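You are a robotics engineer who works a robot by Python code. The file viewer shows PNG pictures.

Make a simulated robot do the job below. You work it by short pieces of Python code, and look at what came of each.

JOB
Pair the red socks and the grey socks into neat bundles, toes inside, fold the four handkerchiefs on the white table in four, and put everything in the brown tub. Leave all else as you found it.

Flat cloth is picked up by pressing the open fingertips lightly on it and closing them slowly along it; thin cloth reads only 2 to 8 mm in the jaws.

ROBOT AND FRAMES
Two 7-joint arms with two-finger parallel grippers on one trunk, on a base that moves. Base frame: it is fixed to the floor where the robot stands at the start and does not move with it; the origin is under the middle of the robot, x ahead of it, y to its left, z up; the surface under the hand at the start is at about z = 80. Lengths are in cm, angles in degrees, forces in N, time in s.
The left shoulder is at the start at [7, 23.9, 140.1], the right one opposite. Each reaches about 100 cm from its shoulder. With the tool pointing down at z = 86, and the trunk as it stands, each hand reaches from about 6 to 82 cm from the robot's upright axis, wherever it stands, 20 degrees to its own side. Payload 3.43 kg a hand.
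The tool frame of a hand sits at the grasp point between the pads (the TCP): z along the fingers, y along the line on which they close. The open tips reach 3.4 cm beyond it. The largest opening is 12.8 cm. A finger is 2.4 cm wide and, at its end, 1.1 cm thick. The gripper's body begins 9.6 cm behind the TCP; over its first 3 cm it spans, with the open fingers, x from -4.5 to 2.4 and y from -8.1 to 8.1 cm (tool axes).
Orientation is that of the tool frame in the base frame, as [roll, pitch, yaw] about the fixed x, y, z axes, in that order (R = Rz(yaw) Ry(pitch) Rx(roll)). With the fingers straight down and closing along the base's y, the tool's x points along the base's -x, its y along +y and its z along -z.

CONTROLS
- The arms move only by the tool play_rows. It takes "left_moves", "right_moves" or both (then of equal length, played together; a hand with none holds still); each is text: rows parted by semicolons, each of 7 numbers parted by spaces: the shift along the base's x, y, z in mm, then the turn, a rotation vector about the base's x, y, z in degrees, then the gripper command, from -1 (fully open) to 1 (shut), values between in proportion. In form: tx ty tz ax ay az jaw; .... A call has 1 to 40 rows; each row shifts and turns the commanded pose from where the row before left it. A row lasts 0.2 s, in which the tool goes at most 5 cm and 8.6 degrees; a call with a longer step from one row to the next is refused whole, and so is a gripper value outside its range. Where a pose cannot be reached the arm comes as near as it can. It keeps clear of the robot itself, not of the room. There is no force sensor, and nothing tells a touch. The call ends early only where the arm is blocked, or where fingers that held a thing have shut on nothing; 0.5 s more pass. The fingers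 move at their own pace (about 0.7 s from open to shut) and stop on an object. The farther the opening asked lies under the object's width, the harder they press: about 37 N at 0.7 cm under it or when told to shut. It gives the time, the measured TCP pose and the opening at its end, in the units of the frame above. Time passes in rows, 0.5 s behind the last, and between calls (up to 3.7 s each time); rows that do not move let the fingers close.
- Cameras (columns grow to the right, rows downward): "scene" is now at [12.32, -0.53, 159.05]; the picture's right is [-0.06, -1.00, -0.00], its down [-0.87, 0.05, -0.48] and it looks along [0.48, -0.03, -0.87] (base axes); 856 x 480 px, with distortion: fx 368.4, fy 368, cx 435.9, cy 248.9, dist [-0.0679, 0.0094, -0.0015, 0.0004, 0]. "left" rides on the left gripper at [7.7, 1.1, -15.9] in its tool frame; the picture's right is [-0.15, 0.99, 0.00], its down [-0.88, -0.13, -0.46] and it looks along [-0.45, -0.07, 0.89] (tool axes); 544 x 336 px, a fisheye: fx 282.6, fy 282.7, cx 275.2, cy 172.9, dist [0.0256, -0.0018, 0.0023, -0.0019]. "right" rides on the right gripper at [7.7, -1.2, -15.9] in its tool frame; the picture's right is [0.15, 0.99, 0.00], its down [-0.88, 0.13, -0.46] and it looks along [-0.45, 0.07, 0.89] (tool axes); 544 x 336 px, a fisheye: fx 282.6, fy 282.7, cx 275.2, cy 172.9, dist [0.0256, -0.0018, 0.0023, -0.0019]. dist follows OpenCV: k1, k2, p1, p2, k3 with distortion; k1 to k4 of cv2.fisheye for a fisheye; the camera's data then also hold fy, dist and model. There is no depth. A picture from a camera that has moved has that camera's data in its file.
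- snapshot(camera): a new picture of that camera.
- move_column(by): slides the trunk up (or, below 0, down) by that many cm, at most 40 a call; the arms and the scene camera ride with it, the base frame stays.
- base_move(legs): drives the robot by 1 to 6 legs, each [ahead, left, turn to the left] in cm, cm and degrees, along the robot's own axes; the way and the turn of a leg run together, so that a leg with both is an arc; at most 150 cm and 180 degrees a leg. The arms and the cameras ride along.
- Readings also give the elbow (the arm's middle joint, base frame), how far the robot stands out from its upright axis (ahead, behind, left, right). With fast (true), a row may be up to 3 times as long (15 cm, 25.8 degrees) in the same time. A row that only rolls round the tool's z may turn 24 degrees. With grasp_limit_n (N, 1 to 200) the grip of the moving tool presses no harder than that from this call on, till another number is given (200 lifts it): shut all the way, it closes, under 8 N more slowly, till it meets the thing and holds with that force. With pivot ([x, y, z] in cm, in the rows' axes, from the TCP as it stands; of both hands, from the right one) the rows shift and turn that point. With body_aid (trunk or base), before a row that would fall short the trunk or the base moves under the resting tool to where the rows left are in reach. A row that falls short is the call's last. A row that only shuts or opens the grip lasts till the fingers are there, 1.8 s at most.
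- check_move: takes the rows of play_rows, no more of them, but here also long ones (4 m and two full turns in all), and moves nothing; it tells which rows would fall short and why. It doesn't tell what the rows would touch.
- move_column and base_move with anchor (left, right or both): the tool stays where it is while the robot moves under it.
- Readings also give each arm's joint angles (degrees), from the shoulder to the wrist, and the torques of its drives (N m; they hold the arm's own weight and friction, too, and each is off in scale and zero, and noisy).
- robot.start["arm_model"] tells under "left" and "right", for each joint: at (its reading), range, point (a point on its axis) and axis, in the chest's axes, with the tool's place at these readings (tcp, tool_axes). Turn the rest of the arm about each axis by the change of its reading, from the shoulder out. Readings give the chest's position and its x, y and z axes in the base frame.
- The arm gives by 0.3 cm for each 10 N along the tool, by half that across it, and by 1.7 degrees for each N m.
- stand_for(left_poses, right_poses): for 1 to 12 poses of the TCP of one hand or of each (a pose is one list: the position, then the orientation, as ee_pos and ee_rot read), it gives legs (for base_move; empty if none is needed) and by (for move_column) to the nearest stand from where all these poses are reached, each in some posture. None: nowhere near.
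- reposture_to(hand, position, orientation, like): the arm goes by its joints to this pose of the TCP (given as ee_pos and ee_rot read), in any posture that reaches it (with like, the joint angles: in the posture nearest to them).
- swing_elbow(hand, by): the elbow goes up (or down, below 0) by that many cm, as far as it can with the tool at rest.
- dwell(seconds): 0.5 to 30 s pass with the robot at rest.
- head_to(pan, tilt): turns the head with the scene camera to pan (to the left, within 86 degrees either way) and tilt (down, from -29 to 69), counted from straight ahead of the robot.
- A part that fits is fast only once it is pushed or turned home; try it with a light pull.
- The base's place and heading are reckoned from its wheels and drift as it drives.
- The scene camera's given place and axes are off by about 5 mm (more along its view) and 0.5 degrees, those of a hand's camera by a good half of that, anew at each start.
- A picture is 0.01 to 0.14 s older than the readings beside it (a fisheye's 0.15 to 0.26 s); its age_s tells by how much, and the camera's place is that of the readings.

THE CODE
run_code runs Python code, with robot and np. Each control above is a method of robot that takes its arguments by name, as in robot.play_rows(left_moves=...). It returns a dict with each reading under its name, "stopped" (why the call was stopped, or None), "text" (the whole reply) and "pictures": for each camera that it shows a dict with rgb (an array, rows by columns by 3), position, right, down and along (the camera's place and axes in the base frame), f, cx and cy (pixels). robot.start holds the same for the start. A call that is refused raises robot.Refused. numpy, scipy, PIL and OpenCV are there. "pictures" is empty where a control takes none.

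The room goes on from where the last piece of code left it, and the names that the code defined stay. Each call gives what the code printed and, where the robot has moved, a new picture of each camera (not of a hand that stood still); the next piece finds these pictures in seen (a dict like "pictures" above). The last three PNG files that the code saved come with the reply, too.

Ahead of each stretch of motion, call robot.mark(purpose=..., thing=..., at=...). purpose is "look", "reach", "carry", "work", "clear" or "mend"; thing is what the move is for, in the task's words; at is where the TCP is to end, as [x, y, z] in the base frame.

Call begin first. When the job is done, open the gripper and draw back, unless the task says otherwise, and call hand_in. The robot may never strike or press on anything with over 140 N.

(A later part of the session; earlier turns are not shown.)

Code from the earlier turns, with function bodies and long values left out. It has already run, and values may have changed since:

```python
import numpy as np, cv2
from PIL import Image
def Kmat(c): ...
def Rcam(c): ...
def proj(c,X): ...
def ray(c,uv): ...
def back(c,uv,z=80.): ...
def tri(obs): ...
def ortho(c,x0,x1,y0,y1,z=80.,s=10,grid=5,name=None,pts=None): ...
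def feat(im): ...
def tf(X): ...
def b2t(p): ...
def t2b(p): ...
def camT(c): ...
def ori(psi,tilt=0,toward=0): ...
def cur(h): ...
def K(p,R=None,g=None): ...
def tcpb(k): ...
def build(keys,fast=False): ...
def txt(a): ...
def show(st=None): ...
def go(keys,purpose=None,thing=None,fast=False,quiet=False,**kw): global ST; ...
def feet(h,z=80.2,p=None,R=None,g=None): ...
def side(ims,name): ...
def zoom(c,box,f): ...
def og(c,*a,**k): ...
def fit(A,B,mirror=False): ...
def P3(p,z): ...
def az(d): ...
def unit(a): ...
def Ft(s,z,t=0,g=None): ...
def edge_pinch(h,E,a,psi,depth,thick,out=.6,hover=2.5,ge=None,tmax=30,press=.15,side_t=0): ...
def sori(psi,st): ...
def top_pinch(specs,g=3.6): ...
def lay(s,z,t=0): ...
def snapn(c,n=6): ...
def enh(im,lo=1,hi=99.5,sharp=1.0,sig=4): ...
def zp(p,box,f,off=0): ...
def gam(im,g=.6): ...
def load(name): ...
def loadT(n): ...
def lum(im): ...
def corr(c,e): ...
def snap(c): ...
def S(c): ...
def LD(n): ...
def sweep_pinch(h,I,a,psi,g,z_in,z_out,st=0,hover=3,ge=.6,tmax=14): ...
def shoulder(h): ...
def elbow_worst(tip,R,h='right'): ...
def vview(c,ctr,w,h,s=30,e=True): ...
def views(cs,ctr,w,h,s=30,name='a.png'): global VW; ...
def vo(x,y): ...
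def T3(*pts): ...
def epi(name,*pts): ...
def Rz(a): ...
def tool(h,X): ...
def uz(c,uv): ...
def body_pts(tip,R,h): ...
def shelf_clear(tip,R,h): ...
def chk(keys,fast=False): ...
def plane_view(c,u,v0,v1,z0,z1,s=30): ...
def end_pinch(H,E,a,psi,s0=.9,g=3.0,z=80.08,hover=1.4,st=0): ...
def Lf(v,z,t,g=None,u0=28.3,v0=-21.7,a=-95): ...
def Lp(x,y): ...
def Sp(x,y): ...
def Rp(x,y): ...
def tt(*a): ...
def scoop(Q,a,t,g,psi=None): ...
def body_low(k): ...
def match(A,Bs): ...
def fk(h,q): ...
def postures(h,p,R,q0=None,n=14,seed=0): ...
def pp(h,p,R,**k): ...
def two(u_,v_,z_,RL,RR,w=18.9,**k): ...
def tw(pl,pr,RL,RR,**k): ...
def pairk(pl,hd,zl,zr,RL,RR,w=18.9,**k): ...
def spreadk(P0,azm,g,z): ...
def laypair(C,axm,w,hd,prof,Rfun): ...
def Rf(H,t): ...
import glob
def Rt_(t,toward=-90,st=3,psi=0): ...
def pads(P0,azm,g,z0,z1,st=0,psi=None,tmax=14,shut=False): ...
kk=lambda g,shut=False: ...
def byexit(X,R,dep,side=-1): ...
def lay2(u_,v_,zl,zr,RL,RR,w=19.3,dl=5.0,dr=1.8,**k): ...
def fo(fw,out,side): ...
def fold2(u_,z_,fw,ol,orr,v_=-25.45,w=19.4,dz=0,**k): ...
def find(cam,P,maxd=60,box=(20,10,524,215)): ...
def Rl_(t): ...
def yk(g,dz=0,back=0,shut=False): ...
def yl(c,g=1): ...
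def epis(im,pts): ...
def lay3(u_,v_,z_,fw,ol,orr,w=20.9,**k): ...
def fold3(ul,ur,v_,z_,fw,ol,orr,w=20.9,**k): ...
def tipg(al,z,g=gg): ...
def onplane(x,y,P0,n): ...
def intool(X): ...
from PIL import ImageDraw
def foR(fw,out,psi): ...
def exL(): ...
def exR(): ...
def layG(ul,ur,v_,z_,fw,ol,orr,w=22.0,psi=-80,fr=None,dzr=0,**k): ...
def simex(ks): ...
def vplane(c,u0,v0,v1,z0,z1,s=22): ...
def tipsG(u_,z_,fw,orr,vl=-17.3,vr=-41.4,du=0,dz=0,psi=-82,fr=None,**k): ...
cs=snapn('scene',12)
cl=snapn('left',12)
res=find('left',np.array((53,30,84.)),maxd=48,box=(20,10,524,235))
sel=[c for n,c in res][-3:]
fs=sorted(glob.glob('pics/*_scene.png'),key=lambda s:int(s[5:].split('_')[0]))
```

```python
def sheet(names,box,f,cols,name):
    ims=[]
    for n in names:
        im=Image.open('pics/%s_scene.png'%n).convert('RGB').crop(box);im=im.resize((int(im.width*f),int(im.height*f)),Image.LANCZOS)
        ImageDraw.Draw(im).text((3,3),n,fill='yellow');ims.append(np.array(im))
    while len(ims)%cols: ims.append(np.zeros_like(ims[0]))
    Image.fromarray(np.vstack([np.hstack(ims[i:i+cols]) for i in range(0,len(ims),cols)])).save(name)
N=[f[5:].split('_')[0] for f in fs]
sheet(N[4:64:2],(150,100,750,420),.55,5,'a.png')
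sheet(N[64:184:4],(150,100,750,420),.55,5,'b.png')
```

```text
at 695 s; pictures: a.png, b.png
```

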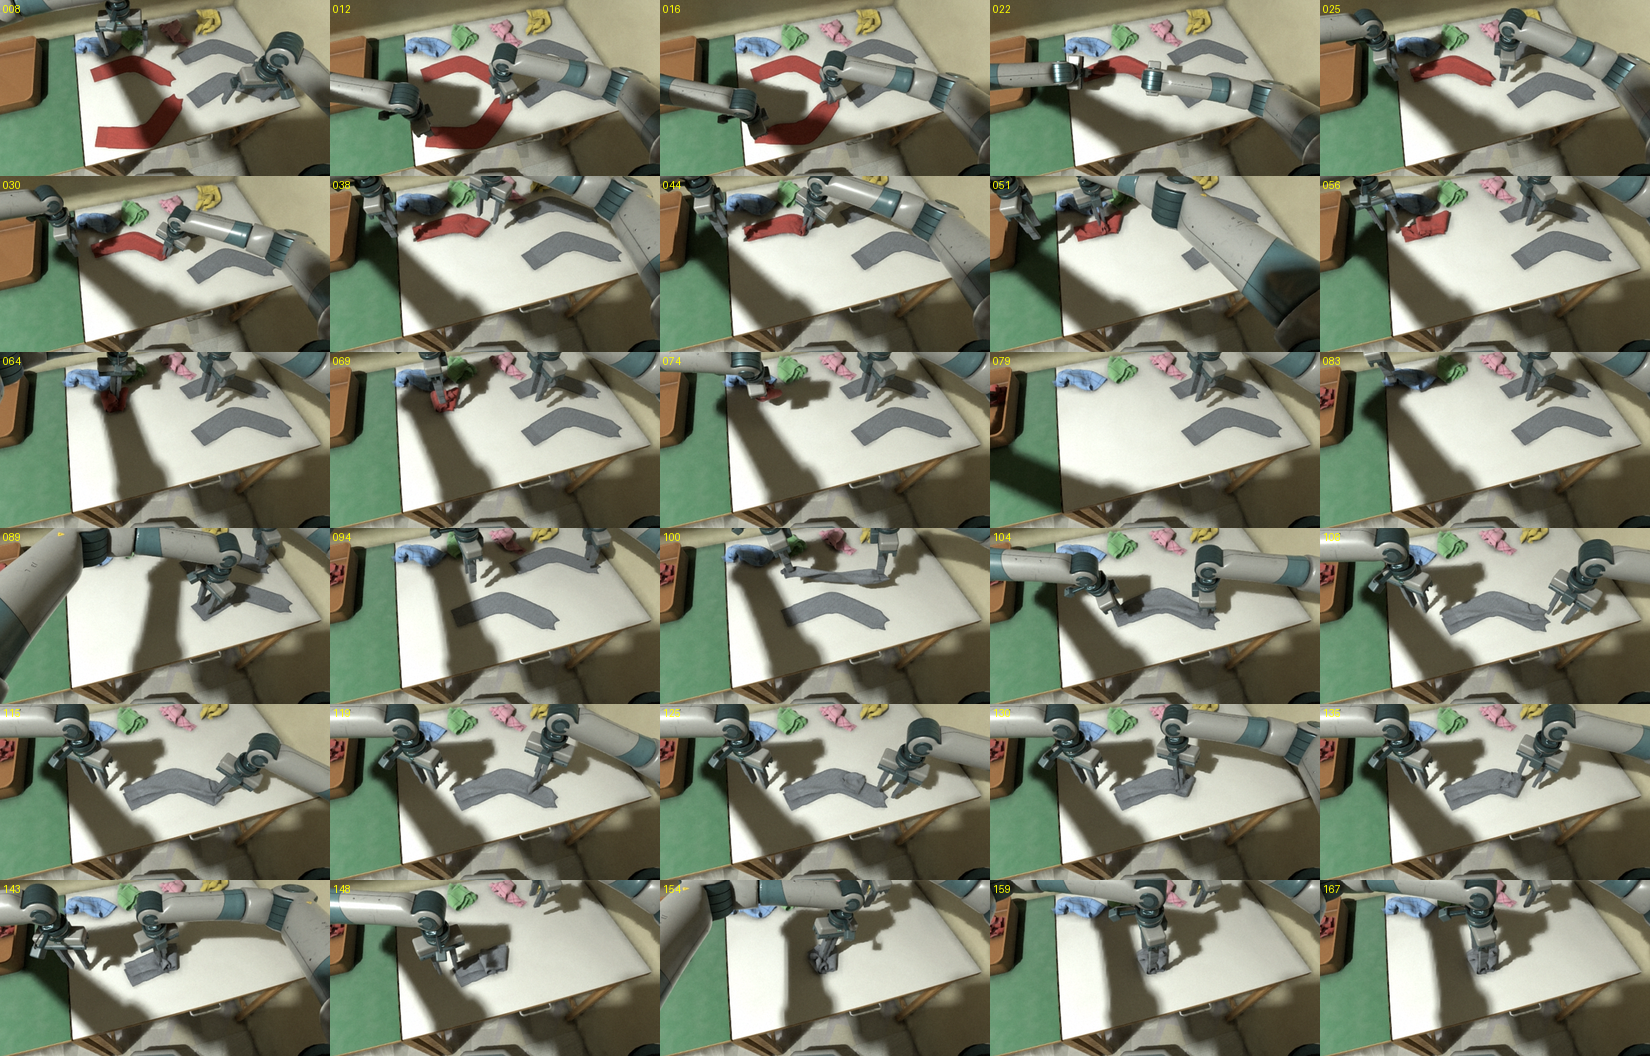

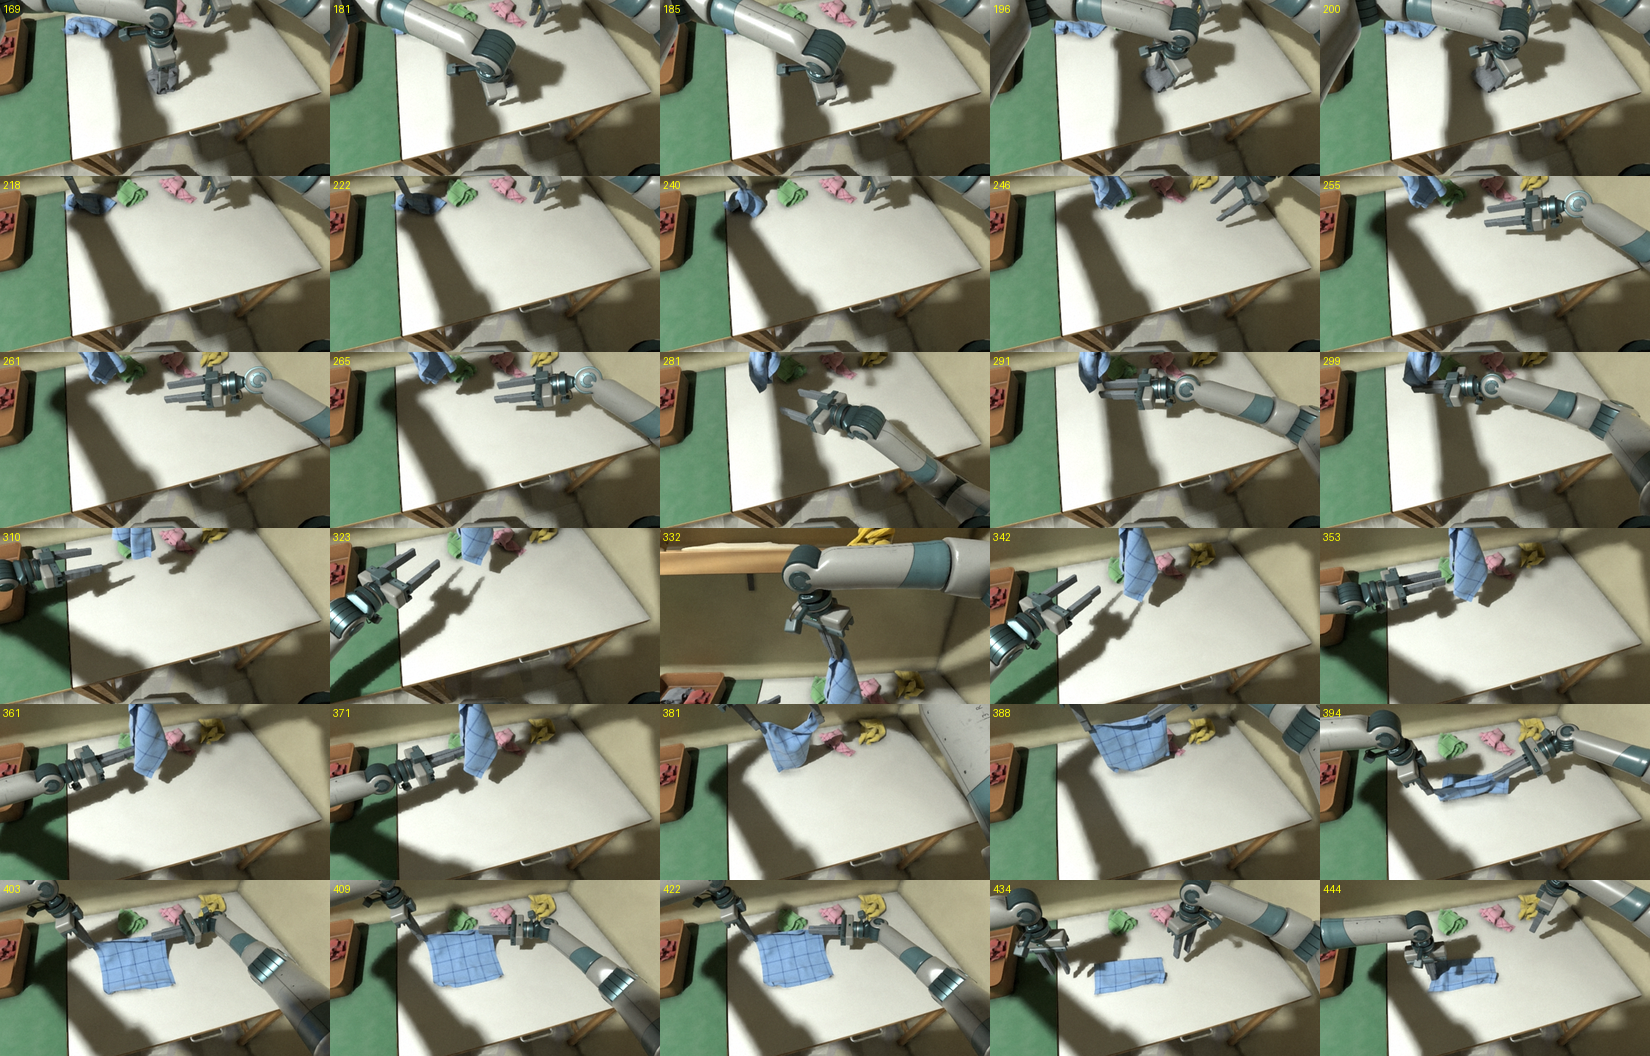

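```python
ks=[dict(L=K((30,22,100),sori(0,8),6),v=3),dict(L=K((17,18,102),sori(0,16),9),v=3.5)]
if chk(ks): go(ks,'clear','brown tub')
ST=robot.dwell(seconds=1)
cs=snapn('scene',10);cl=snapn('left',8)
side([zoom(cs,(0,150,230,350),4.2),zoom(cl,(120,100,440,260),2.6)],'a.png')
```

```text
7 rows: every row is in reach
left err [-0.04 -0.04 -0.01] 0.2
left tip [ 16.96  17.96 101.99] fingers [ 0.28 -0.   -0.96] open 8.97 elbow [-12.  44. 129.] q [73, 99, -73, 143, 78, -79, 58] tq [4.27, 5.96, 7.28, -0.85]
right tip [ 21.66 -47.32  88.97] fingers [ 0.67  0.42 -0.61] open 4.03 elbow [ -5. -82. 129.] q [99, 48, -147, 129, 157, 35, 32] tq [18.42, -3.8, 6.04, 2.28]
t 696.8 chest z 127.14 stopped: None
at 698 s; pictures: scene, left, a.png
```

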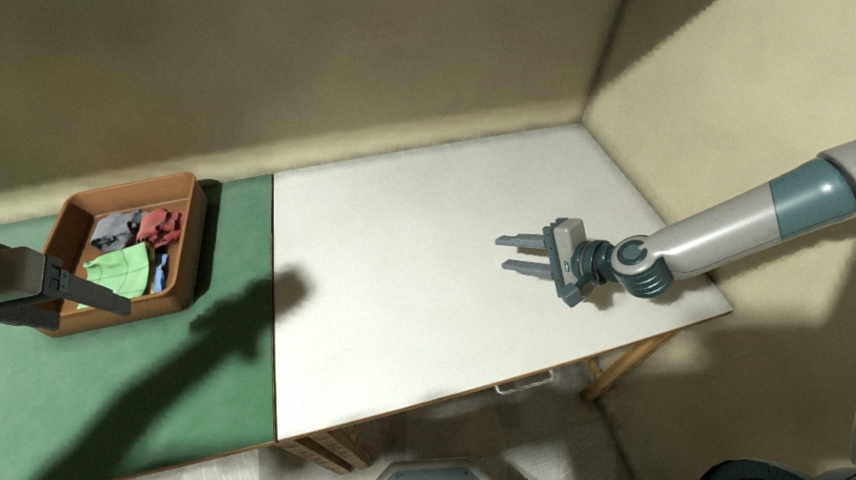

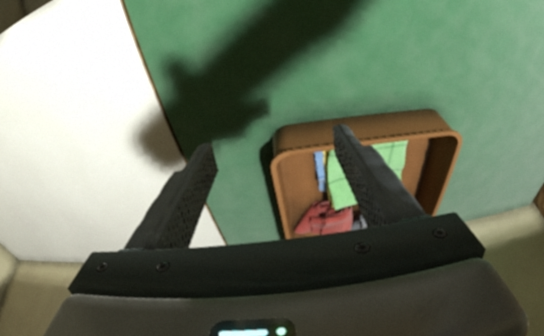

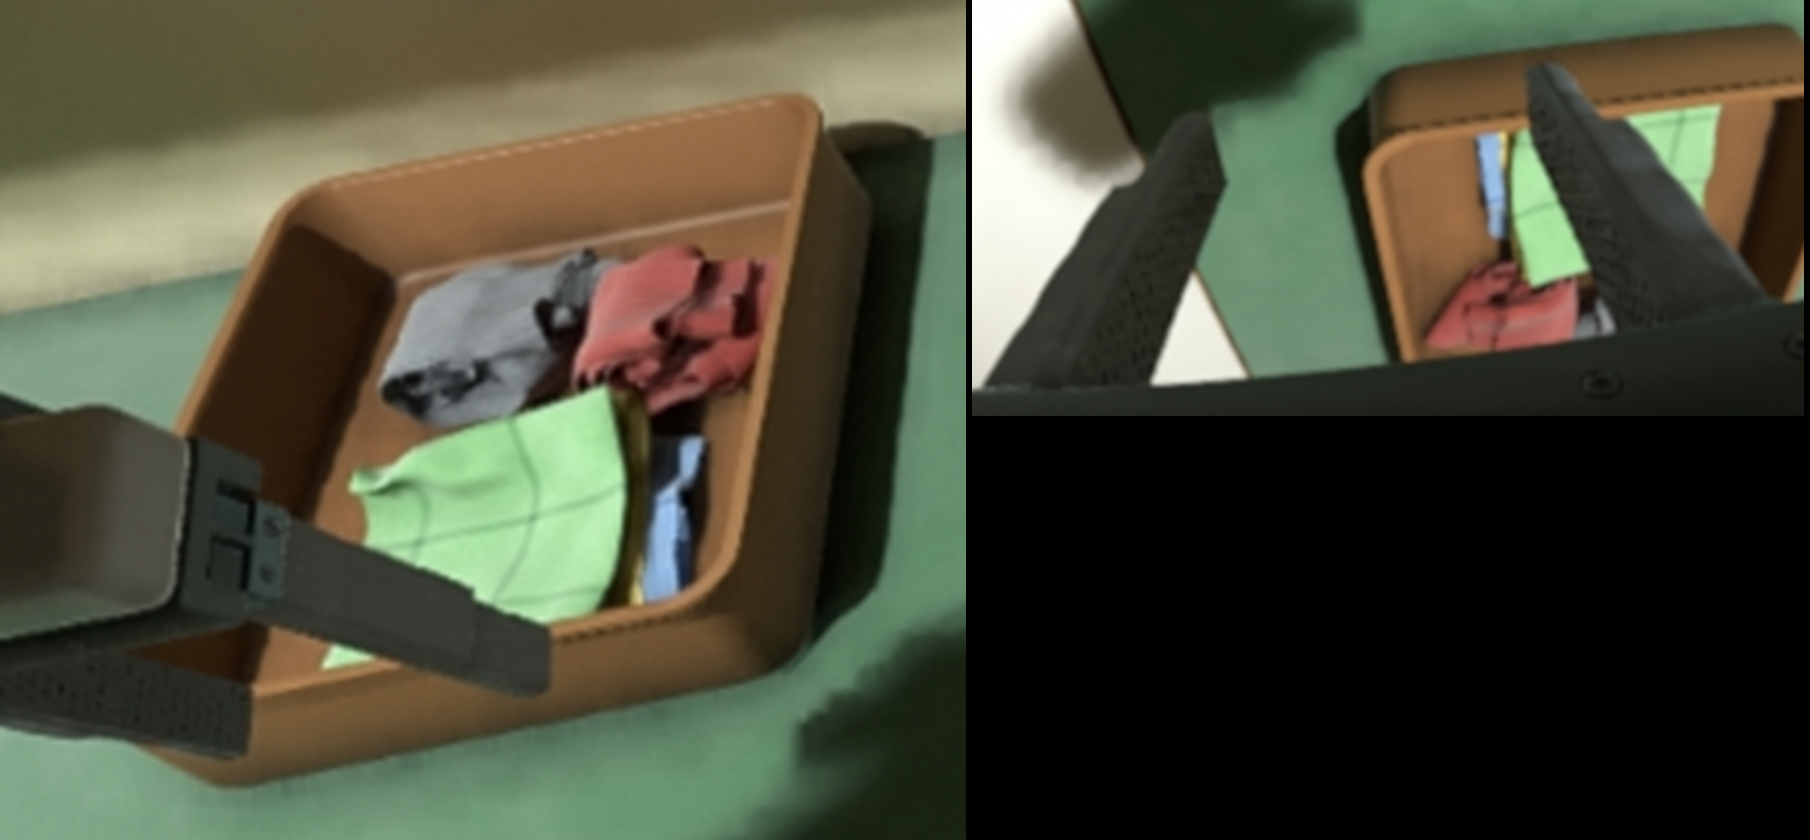

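Request:
hand_in()

```text
Handed in.
```

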